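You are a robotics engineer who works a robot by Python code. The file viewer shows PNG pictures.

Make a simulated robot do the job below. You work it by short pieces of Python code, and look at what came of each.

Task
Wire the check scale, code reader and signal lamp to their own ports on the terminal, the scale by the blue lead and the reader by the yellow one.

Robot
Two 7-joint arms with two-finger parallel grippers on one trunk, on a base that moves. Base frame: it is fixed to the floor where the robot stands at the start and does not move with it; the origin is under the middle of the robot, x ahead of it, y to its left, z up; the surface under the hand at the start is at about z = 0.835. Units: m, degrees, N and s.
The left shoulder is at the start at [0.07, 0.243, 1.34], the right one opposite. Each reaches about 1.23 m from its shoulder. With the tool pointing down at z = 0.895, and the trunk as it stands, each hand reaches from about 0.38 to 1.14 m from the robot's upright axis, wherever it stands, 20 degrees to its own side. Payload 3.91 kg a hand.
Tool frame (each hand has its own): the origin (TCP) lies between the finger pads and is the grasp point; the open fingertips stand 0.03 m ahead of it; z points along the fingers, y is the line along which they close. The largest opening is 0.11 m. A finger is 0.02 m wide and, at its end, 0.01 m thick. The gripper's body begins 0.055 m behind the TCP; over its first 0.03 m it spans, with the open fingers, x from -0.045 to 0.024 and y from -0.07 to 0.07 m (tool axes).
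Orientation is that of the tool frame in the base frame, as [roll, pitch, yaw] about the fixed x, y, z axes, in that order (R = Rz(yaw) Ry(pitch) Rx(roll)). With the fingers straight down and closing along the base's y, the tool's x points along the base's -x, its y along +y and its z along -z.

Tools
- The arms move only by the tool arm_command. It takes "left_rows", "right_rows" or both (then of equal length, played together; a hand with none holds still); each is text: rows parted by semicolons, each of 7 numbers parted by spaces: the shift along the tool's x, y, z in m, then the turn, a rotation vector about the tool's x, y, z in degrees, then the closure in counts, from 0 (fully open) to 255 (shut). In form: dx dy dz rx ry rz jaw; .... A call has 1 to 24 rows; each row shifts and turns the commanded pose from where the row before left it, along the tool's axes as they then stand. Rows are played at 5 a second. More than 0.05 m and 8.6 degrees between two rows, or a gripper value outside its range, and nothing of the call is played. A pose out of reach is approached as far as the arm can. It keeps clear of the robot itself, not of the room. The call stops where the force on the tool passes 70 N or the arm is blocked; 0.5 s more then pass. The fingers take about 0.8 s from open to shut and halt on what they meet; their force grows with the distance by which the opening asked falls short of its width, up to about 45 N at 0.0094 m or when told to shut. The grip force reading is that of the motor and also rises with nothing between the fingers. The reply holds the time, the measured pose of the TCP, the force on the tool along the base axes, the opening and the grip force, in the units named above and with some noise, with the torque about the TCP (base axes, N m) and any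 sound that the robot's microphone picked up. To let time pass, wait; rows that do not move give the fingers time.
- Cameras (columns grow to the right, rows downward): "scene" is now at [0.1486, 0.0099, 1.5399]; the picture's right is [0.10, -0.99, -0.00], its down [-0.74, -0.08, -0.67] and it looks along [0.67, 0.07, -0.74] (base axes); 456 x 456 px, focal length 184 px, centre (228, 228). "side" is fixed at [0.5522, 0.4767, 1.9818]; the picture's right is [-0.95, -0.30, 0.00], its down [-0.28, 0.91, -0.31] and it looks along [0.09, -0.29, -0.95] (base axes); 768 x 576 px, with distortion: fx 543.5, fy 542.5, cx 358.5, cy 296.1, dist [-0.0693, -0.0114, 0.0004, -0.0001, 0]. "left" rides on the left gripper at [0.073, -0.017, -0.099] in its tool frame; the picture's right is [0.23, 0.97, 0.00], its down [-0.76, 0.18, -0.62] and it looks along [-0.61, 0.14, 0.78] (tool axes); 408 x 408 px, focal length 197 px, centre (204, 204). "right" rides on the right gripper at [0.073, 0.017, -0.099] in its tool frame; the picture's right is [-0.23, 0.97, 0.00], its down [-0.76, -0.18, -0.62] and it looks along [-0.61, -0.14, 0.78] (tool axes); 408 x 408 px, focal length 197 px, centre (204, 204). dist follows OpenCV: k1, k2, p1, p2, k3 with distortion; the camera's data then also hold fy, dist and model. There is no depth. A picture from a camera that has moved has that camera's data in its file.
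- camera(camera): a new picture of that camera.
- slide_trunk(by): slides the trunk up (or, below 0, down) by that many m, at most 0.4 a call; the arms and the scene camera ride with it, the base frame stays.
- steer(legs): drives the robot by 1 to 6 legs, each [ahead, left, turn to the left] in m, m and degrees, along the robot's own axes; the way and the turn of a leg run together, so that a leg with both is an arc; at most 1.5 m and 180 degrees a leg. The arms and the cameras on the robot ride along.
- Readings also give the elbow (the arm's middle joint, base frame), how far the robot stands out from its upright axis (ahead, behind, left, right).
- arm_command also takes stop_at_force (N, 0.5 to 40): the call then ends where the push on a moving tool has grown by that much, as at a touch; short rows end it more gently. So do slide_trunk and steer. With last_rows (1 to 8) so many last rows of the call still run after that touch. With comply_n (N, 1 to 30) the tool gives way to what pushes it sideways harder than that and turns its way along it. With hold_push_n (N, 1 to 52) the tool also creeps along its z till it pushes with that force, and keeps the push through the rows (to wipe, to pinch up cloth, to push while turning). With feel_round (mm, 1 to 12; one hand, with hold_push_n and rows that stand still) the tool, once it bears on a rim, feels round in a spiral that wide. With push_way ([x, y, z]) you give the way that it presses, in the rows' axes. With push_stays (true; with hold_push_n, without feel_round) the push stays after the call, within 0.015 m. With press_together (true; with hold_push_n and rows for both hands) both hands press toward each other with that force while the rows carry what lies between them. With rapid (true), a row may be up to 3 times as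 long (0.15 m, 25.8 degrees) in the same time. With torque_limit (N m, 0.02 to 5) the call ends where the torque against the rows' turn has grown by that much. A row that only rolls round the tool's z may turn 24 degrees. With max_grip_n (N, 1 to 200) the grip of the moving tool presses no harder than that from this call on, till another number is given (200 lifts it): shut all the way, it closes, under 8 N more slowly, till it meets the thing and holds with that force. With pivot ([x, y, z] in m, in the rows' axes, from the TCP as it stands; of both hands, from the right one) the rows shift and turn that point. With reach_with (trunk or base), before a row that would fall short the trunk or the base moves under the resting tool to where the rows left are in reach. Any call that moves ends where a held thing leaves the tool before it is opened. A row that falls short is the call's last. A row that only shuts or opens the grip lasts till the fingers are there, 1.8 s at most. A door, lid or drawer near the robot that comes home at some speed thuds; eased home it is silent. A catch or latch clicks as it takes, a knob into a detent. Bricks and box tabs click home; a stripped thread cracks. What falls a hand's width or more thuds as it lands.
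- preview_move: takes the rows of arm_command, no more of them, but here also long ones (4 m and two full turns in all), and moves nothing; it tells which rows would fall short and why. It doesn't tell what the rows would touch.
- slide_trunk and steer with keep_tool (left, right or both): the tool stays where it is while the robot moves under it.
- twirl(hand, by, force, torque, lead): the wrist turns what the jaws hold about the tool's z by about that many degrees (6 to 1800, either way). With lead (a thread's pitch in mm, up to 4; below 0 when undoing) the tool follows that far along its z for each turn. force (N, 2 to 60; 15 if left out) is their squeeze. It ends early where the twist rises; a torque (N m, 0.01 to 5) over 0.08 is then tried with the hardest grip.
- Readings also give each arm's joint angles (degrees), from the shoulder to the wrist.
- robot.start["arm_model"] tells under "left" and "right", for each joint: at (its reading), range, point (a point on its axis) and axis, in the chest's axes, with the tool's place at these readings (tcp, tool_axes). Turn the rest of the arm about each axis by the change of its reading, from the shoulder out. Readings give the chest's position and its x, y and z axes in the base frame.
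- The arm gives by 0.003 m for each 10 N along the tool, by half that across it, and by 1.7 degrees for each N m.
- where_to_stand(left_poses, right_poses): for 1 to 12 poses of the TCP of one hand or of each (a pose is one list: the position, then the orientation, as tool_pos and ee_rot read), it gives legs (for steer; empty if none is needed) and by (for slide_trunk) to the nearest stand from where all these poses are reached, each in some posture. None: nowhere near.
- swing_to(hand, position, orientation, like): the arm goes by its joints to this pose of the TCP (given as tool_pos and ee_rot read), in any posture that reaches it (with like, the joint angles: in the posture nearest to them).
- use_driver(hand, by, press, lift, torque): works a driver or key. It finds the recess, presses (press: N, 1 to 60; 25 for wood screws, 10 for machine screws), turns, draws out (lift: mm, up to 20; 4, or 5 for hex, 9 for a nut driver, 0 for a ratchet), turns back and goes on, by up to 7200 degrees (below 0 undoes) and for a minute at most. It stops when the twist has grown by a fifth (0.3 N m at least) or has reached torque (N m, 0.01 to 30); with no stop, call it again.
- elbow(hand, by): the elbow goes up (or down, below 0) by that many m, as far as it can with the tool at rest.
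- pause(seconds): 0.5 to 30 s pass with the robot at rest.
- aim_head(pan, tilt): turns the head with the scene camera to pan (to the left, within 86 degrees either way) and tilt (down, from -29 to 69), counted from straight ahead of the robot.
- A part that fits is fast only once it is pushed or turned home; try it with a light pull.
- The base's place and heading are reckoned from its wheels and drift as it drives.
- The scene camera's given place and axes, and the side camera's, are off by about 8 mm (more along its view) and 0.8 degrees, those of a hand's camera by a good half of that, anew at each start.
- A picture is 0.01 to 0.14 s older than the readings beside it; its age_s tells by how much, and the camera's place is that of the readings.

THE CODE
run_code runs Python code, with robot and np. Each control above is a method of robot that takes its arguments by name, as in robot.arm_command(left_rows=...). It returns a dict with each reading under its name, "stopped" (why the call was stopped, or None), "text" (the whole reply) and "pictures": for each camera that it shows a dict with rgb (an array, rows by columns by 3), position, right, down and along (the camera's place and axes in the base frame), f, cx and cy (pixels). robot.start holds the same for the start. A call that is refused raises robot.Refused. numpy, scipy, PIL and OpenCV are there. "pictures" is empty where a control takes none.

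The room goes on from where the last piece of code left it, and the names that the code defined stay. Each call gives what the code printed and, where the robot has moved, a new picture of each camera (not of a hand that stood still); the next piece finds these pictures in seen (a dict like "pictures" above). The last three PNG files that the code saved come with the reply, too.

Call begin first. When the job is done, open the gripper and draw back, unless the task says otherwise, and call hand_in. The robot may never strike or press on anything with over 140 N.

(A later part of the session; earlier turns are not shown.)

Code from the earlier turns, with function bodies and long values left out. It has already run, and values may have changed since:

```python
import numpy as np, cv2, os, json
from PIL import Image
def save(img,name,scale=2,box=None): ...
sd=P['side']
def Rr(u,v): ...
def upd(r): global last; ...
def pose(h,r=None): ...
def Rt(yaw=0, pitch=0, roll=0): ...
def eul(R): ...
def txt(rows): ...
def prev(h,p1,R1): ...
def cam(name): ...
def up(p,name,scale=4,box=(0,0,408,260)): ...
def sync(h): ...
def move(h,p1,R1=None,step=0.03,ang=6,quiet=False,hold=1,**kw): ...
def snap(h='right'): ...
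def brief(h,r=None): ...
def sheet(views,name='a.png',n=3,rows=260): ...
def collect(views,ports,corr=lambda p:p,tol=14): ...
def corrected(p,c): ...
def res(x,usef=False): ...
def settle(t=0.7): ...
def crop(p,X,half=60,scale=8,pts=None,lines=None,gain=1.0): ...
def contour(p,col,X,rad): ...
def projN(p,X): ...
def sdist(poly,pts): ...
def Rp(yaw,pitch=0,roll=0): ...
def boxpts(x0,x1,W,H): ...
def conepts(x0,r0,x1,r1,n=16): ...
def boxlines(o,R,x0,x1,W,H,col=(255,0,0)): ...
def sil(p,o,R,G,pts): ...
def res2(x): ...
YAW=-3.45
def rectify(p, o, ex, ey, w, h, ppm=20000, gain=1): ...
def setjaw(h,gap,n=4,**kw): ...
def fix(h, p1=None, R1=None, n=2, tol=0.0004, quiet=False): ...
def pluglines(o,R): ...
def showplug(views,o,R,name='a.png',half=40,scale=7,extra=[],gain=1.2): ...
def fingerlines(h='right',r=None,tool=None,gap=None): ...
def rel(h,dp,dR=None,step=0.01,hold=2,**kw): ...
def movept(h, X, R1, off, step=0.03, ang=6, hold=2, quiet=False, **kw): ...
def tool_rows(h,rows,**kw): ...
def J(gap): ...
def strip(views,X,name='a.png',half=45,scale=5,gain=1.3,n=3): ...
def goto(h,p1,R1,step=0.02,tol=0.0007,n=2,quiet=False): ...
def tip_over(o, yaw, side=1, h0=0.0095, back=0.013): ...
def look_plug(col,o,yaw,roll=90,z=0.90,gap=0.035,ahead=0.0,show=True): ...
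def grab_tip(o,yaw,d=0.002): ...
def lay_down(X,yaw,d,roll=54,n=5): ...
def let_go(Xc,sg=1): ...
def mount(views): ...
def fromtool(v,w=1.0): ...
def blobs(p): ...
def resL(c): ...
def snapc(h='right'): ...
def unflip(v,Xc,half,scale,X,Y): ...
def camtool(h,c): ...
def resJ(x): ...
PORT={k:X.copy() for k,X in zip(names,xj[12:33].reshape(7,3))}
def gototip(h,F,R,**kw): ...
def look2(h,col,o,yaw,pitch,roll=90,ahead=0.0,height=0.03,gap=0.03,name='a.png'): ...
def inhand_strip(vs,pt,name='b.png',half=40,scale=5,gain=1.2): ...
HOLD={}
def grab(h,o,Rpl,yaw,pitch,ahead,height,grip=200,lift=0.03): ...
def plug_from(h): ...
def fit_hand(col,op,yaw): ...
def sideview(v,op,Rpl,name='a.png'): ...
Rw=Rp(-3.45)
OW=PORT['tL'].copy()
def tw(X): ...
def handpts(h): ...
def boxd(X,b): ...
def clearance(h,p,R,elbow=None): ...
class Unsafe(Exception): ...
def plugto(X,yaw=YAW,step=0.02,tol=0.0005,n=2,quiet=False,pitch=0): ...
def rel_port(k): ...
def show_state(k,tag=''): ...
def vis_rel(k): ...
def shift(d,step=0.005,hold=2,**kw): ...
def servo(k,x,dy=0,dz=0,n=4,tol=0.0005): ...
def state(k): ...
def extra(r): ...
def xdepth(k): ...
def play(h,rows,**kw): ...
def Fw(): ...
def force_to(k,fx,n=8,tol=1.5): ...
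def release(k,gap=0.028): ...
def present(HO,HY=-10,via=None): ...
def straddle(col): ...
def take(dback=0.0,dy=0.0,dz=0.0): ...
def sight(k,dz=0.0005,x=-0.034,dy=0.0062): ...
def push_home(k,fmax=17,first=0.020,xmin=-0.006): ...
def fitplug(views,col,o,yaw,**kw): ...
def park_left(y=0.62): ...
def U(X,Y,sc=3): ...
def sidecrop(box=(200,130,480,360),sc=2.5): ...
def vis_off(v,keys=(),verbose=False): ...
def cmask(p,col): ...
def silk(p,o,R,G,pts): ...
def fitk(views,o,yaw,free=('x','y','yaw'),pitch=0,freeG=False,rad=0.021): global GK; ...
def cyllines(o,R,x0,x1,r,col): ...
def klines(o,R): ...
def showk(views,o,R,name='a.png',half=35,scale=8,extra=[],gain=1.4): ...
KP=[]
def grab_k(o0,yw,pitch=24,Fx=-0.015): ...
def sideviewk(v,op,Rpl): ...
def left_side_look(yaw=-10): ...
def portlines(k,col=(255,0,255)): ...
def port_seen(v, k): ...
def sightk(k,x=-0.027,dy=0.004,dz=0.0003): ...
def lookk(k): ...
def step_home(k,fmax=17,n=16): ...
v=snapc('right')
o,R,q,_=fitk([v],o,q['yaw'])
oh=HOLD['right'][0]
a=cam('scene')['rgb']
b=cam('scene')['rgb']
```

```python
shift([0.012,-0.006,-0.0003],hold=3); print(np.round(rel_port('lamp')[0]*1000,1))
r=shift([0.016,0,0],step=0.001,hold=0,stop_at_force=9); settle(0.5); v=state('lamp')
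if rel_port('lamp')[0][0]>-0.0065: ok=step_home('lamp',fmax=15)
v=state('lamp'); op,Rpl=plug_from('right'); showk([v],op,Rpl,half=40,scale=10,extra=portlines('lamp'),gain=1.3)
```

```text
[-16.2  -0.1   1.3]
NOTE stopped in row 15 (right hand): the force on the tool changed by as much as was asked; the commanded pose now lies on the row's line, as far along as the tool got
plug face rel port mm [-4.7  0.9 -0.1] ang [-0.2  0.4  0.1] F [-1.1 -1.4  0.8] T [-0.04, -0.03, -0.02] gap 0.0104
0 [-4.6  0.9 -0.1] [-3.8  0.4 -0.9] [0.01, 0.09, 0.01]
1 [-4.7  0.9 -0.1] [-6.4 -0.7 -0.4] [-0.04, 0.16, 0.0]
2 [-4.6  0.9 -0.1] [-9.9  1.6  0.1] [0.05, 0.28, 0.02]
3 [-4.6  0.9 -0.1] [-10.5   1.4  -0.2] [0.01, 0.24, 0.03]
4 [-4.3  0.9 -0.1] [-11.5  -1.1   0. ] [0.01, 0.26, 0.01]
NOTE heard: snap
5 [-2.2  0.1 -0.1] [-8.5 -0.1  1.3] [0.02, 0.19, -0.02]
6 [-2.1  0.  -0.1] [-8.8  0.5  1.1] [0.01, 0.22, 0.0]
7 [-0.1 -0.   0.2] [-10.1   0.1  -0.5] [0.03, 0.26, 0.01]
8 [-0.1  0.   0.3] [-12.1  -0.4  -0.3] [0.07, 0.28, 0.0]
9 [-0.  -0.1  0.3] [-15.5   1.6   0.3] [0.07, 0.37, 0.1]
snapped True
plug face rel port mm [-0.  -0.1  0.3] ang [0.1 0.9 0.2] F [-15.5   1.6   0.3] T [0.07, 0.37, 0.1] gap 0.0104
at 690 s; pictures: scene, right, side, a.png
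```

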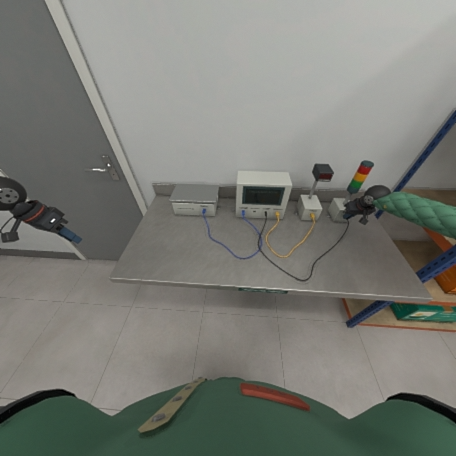

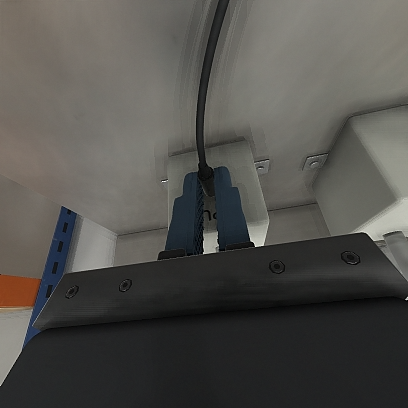

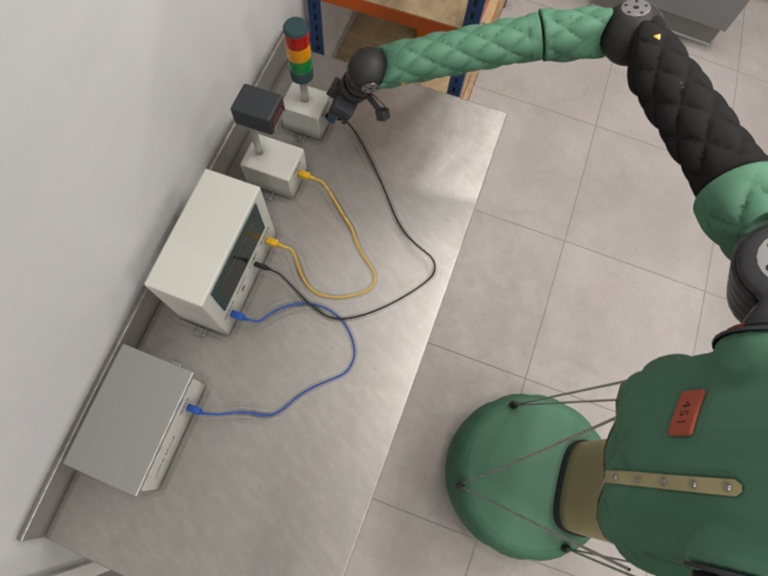

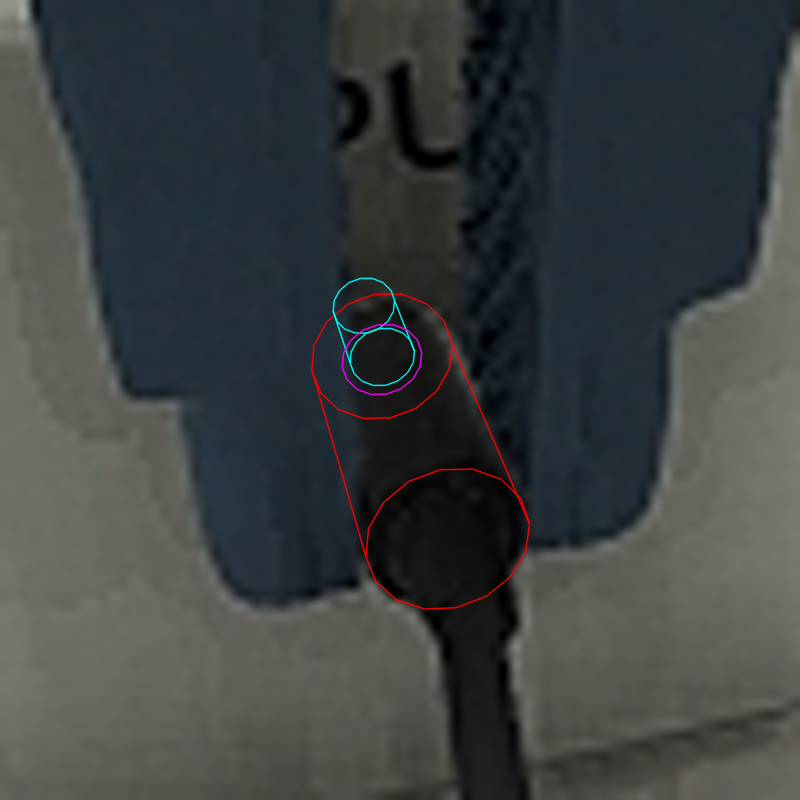

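```python
force_to('lamp',4); state('lamp'); force_to('lamp',-3)
v=release('lamp',gap=0.026)
move('right',OW+Rw@[-0.12,-0.40,0.98],Rt(-3,20),hold=0)
ims=[]; FV={}
for k,yaw,dy in (('lamp',-60,0.035),('reader',-60,0.035),('tR',60,-0.035),('tL',60,-0.035),('tS',60,-0.035),('scale',60,-0.035)):
    t=tw(PORT[k]); P=OW+Rw@[-0.10,t[1]+dy,0.965]; Rg=Rt(YAW+yaw,10)
    if k=='tR': move('right',OW+Rw@[-0.13,-0.15,0.99],Rt(0,15),hold=0,quiet=True)
    r=move('right',P,Rg,hold=2); 
    if r['stopped']: break
    settle(0.5); FV[k]=snapc('right')
    im=np.ascontiguousarray(crop(FV[k],PORT[k]-0.012*Rw[:,0],32,7,gain=1.35)[0][::-1,::-1]); cv2.putText(im,k,(8,28),0,1,(255,0,0),2); ims.append(im)
Image.fromarray(np.vstack([np.hstack(ims[:3]),np.hstack(ims[3:])])).save('a.png')
```

```text
[-0.  -0.   0.2] [-10.    0.6  -0.5]
   [0.  0.  0.3] [-6.5  0.7 -0.3]
   [-0.   0.1  0.1] [ 0.4 -0.5 -2.2]
   [-0.1  0.1  0.2] [ 3.1 -0.4 -2.7]
plug face rel port mm [-0.1  0.1  0.2] ang [-0.   0.2  0.3] F [ 3.1 -0.4 -2.7] T [0.0, -0.03, 0.01] gap 0.0104
   [-0.  -0.1  0.2] [-2.8  1.2 -1.1]
r t 696.1 pos [0.839, -0.2585, 0.9124] rot [180.0, 24.6, 176.6] F [-0.3, 0.0, 0.1] T [0.02, -0.01, 0.02] gap 0.0255 grip 0.0 elb [ 0.29 -0.39  1.22] 
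r t 697.6 pos [0.8297, -0.2585, 0.9459] rot [180.0, 24.6, 176.6] F [-0.3, 0.9, 0.0] T [0.03, -0.04, 0.0] gap 0.0255 grip 0.2 elb [ 0.28 -0.4   1.23] 
r t 699.5 pos [0.7466, -0.2423, 0.9782] rot [-179.8, 20.2, 177.0] F [-0.4, -0.4, 0.1] T [0.01, -0.01, 0.0] gap 0.0255 grip 0.0 elb [ 0.22 -0.42  1.26] 
r t 703.1 pos [0.7684, -0.2199, 0.9641] rot [180.0, 10.3, 116.8] F [-0.7, 0.5, 0.6] T [-0.04, -0.01, 0.01] gap 0.0255 grip 0.0 elb [ 0.29 -0.39  1.23] 
r t 706.1 pos [0.7764, -0.0503, 0.9643] rot [180.0, 10.4, 116.8] F [-0.7, 0.1, -0.2] T [0.05, 0.01, 0.0] gap 0.0255 grip 0.2 elb [ 0.37 -0.34  1.2 ] 
NOTE right hand out of reach, approached as far as the arm can: row 1 (row 1: joint 7 at its end (1 is at the shoulder); short by 0.006 m and 5.0 degrees)
r t 713.0 pos [0.7783, 0.0463, 0.9679] rot [-179.3, 11.3, -135.6] F [0.0, -0.6, -0.2] T [-0.02, 0.01, 0.01] gap 0.0255 grip 0.1 elb [ 0.42 -0.32  1.35] 
r t 714.8 pos [0.7924, 0.1033, 0.9702] rot [-179.3, 11.3, -135.5] F [0.5, -0.5, -0.1] T [0.01, 0.01, 0.02] gap 0.0255 grip 0.1 elb [ 0.46 -0.29  1.34] 
Traceback (most recent call last):
  File "code87", line 9, in <module>
    r=move('right',P,Rg,hold=2);
  File "code5", line 11, in move
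    r=play(h,rows,**kw)
  File "code48", line 9, in play
    if c[0]<MINC and c[0]<c0[0]-0.0005: sync(h); raise Unsafe(str((h,c,p)))
                                                 ^^^^^^^^^^^^^^^^^^^^^^^^^^
Unsafe: ('right', (0.0051, 'body', 'term'), array([0.812 , 0.1729, 0.9711]))
at 715 s; pictures: scene, right, side
```

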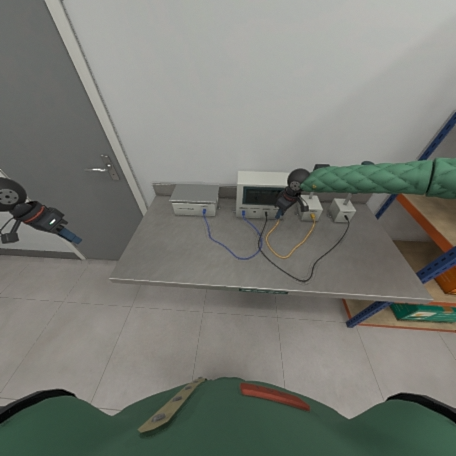

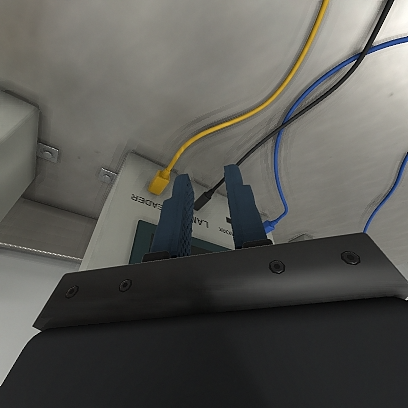

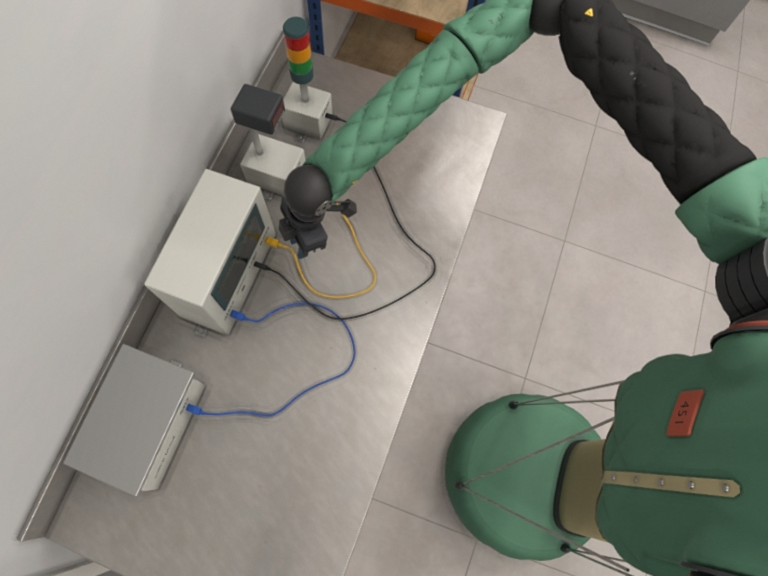

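```python
sync('right'); p,R=pose('right'); move('right',p+[-0.045,0,0.015],step=0.015)
sync('right'); move('right',OW+Rw@[-0.14,-0.02,0.985],Rt(-10,12))
for k,dy in (('tR',0.05),('tL',0.05),('tS',0.05),('scale',0.05)):
    t=tw(PORT[k]); P=OW+Rw@[-0.112,t[1]+dy,0.965]; Rg=Rt(YAW-60,10)
    sync('right'); r=move('right',P,Rg,hold=2)
    if r['stopped']: break
    settle(0.5); FV[k]=snapc('right')
ims=[]
for k in ('lamp','reader','tR','tL','tS','scale'):
    vv=FV[k]
    im=np.ascontiguousarray(crop(vv,PORT[k]-0.012*Rw[:,0],28,8,gain=1.35)[0][::-1,::-1]); cv2.putText(im,k,(8,28),0,1,(255,0,0),2); ims.append(im)
Image.fromarray(np.vstack([np.hstack(ims[:3]),np.hstack(ims[3:])])).save('a.png')
```

```text
r t 716.7 pos [0.7506, 0.1051, 0.9839] rot [-179.3, 11.3, -135.5] F [0.6, -0.2, 0.3] T [0.0, -0.01, 0.01] gap 0.0255 grip 0.0 elb [ 0.44 -0.3   1.35] 
r t 719.6 pos [0.7483, 0.1365, 0.9862] rot [-179.8, 11.8, 170.0] F [0.5, 0.6, 0.0] T [-0.02, -0.02, 0.02] gap 0.0255 grip 0.1 elb [ 0.47 -0.27  1.34] 
r t 722.3 pos [0.7784, 0.1459, 0.9643] rot [179.9, 10.2, 116.7] F [0.0, 0.3, 0.4] T [-0.01, 0.01, 0.0] gap 0.0255 grip 0.0 elb [ 0.5  -0.23  1.32] 
r t 724.0 pos [0.781, 0.2056, 0.9654] rot [179.8, 9.8, 116.2] F [-0.3, -1.1, 0.0] T [-0.05, 0.03, 0.0] gap 0.0255 grip 0.1 elb [ 0.53 -0.19  1.31] 
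r t 726.0 pos [0.789, 0.325, 0.9629] rot [-179.8, 9.7, 116.7] F [-0.1, -0.6, 0.0] T [-0.01, -0.02, -0.04] gap 0.0255 grip 0.0 elb [ 0.57 -0.09  1.29] 
r t 729.3 pos [0.8018, 0.5338, 0.9656] rot [179.9, 10.0, 116.5] F [-0.7, 0.9, -0.8] T [-0.03, -0.03, 0.02] gap 0.0255 grip 0.1 elb [0.61 0.1  1.28]
at 730 s; pictures: scene, right, side, a.png
```

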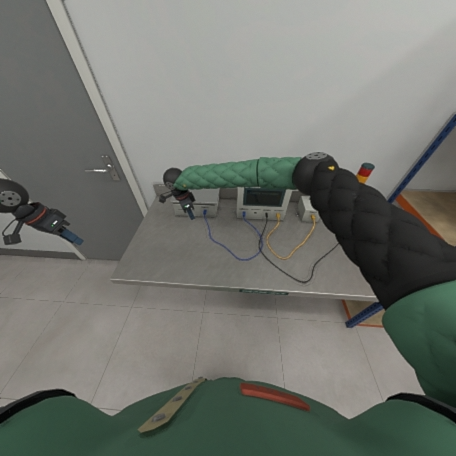

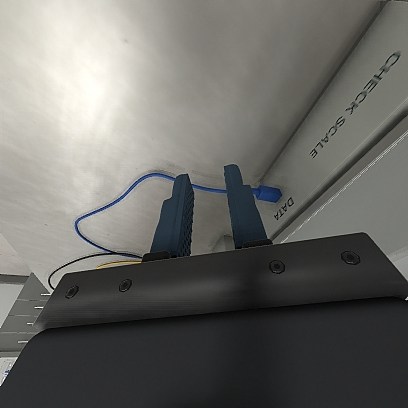

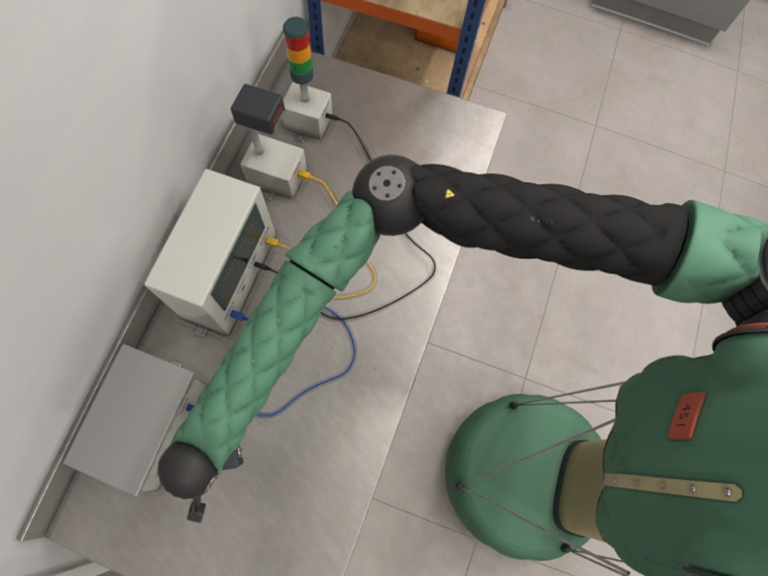

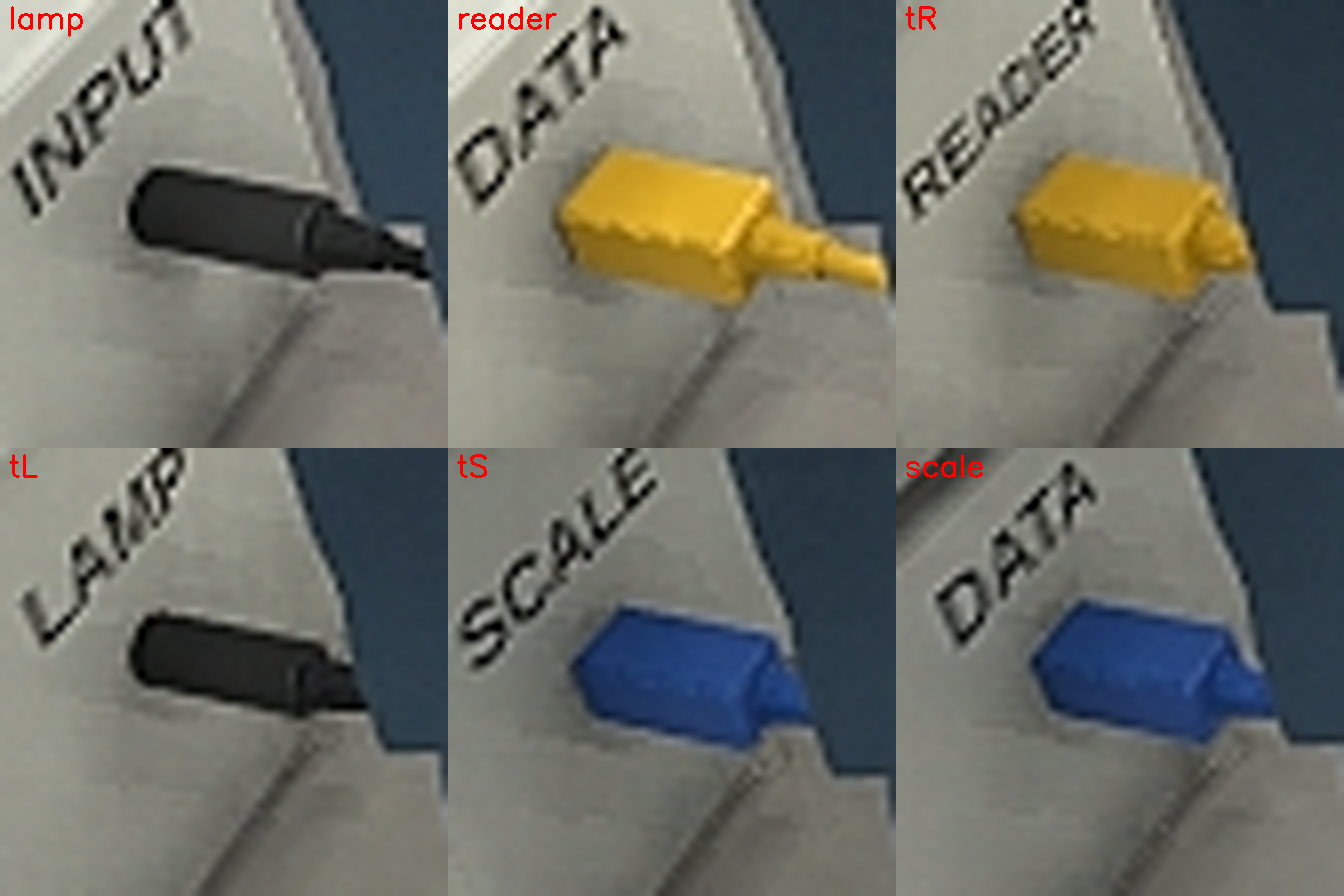

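```python
sync('right'); move('right',[0.68,0.42,1.08],Rt(-30,15),hold=0)
move('right',[0.55,0.0,1.15],Rt(-5,20),hold=1)
setjaw('right',0.11,n=5); setjaw('left',0.11,n=5)
upd(robot.aim_head(pan=-50,tilt=28)); a=cam('scene')['rgb']
upd(robot.aim_head(pan=-10,tilt=45)); r=upd(robot.pause(seconds=3)); print(extra(r)); brief('right'); brief('left')
b=cam('side')['rgb']; save(a,'a.png',2)
Image.fromarray(cv2.resize(np.hstack([sd['rgb'][0:540,50:520],b[0:540,50:520]]),None,fx=1.5,fy=1.5,interpolation=cv2.INTER_CUBIC)).save('b.png')
```

```text
r t 731.6 pos [0.6784, 0.4195, 1.0814] rot [179.9, 15.5, 149.9] F [0.1, -0.6, -0.7] T [0.01, 0.01, -0.01] gap 0.0255 grip 0.0 elb [ 0.59 -0.05  1.38] 
r t 735.8 pos [0.5479, 0.0032, 1.1522] rot [-179.5, 20.1, 174.9] F [0.2, 1.0, 0.5] T [-0.02, -0.01, 0.0] gap 0.0255 grip 0.1 elb [ 0.23 -0.42  1.37] 
[]
r t 745.5 pos [0.5463, 0.0024, 1.1519] rot [-179.7, 20.3, 174.8] F [0.4, 0.0, 0.1] T [0.02, 0.01, -0.01] gap 0.1097 grip 0.1 elb [ 0.23 -0.42  1.37] 
l t 745.5 pos [0.547, 0.8794, 1.0781] rot [-169.4, 9.8, 162.0] F [0.3, 0.1, -0.7] T [-0.01, 0.03, 0.03] gap 0.11 grip 0.1 elb [0.08 1.12 1.38]
at 745 s; pictures: scene, right, left, side, a.png, b.png
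```

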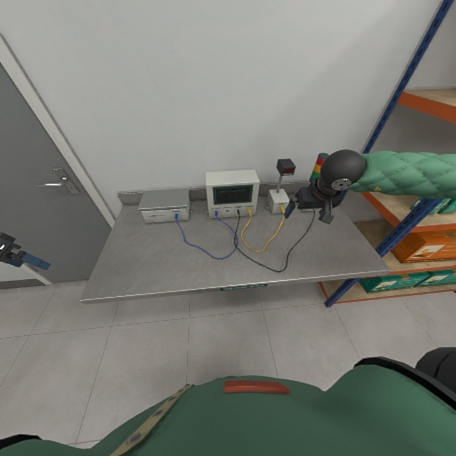

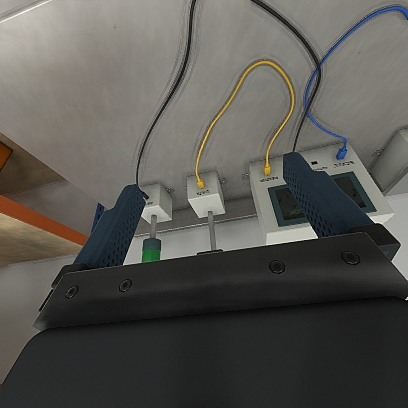

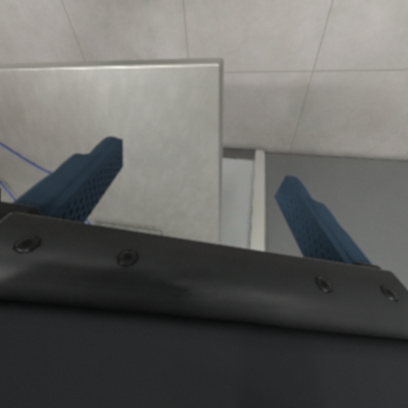

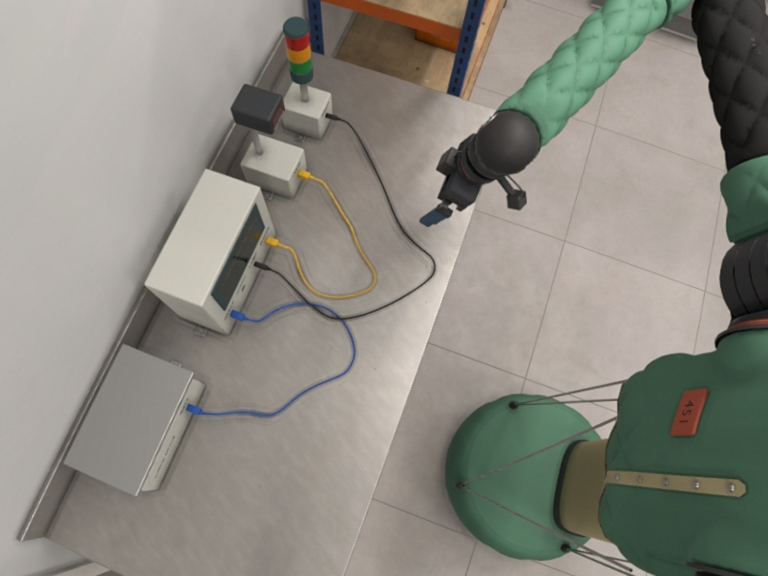

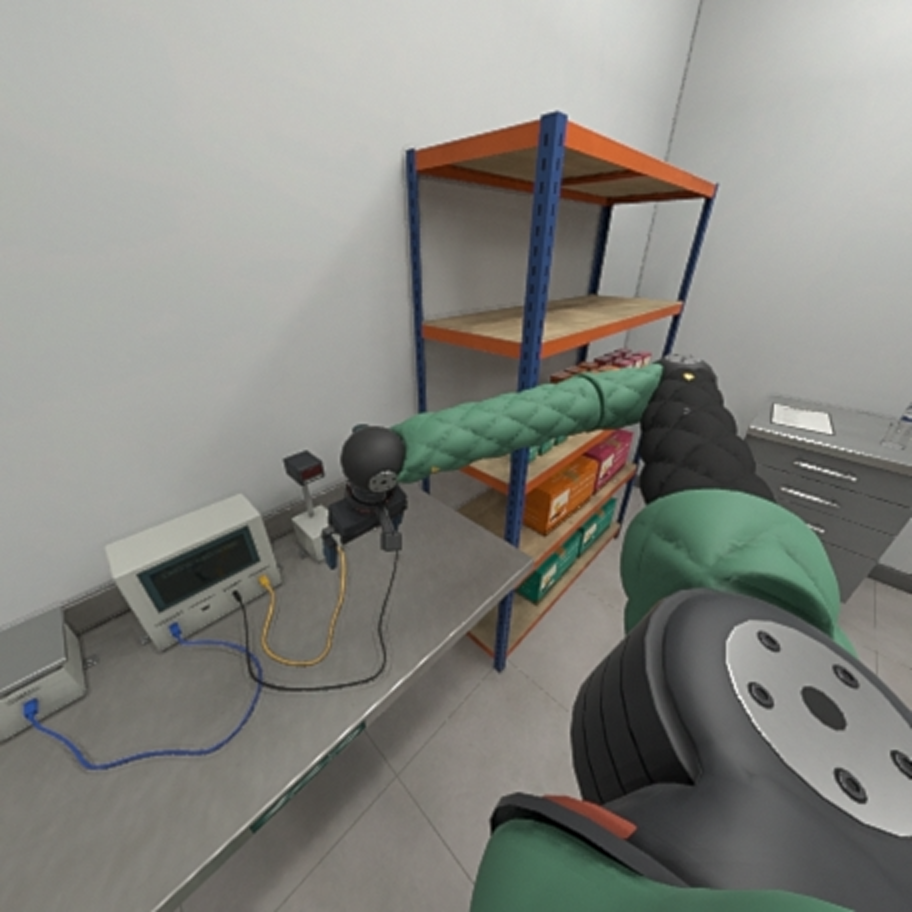

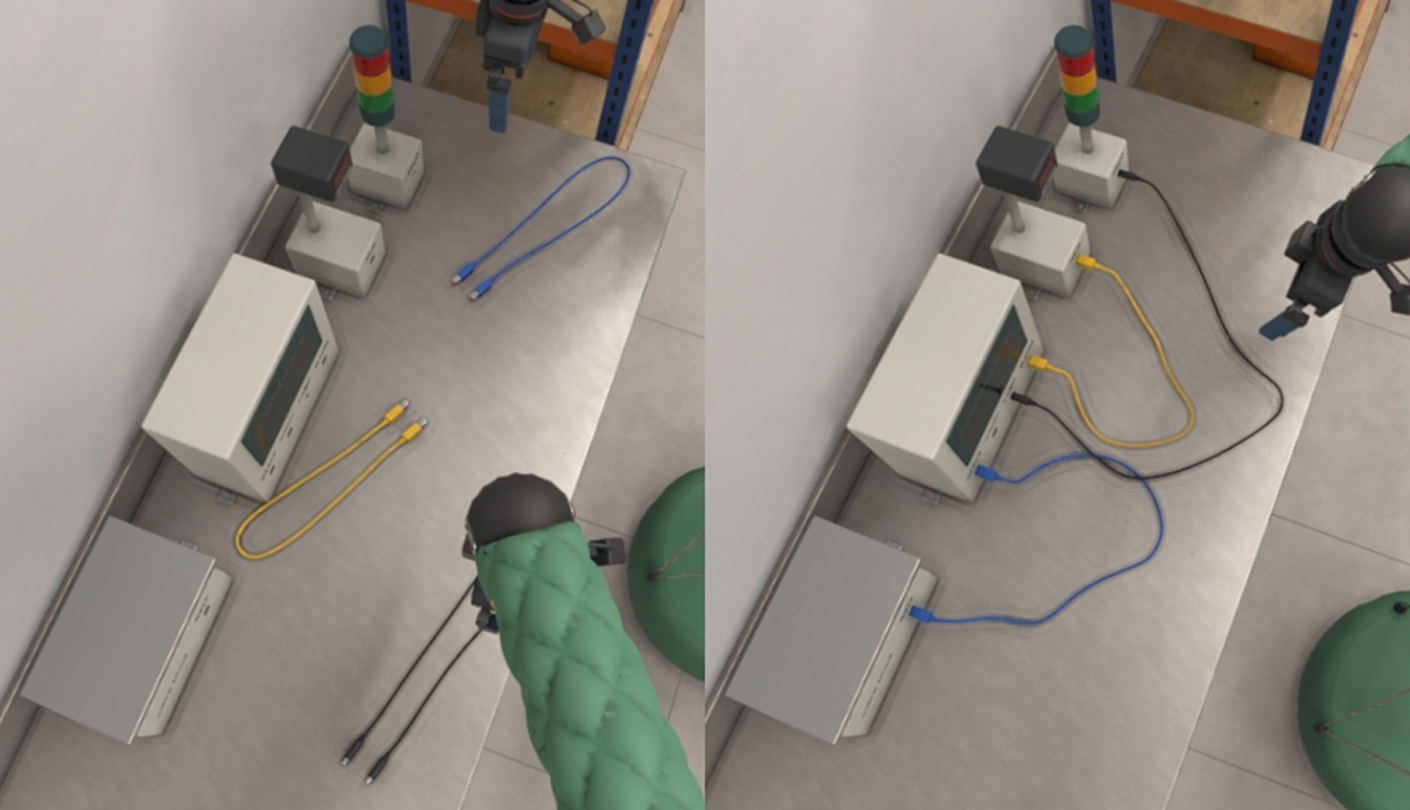

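Request:
hand_in()

```text
Handed in.
```

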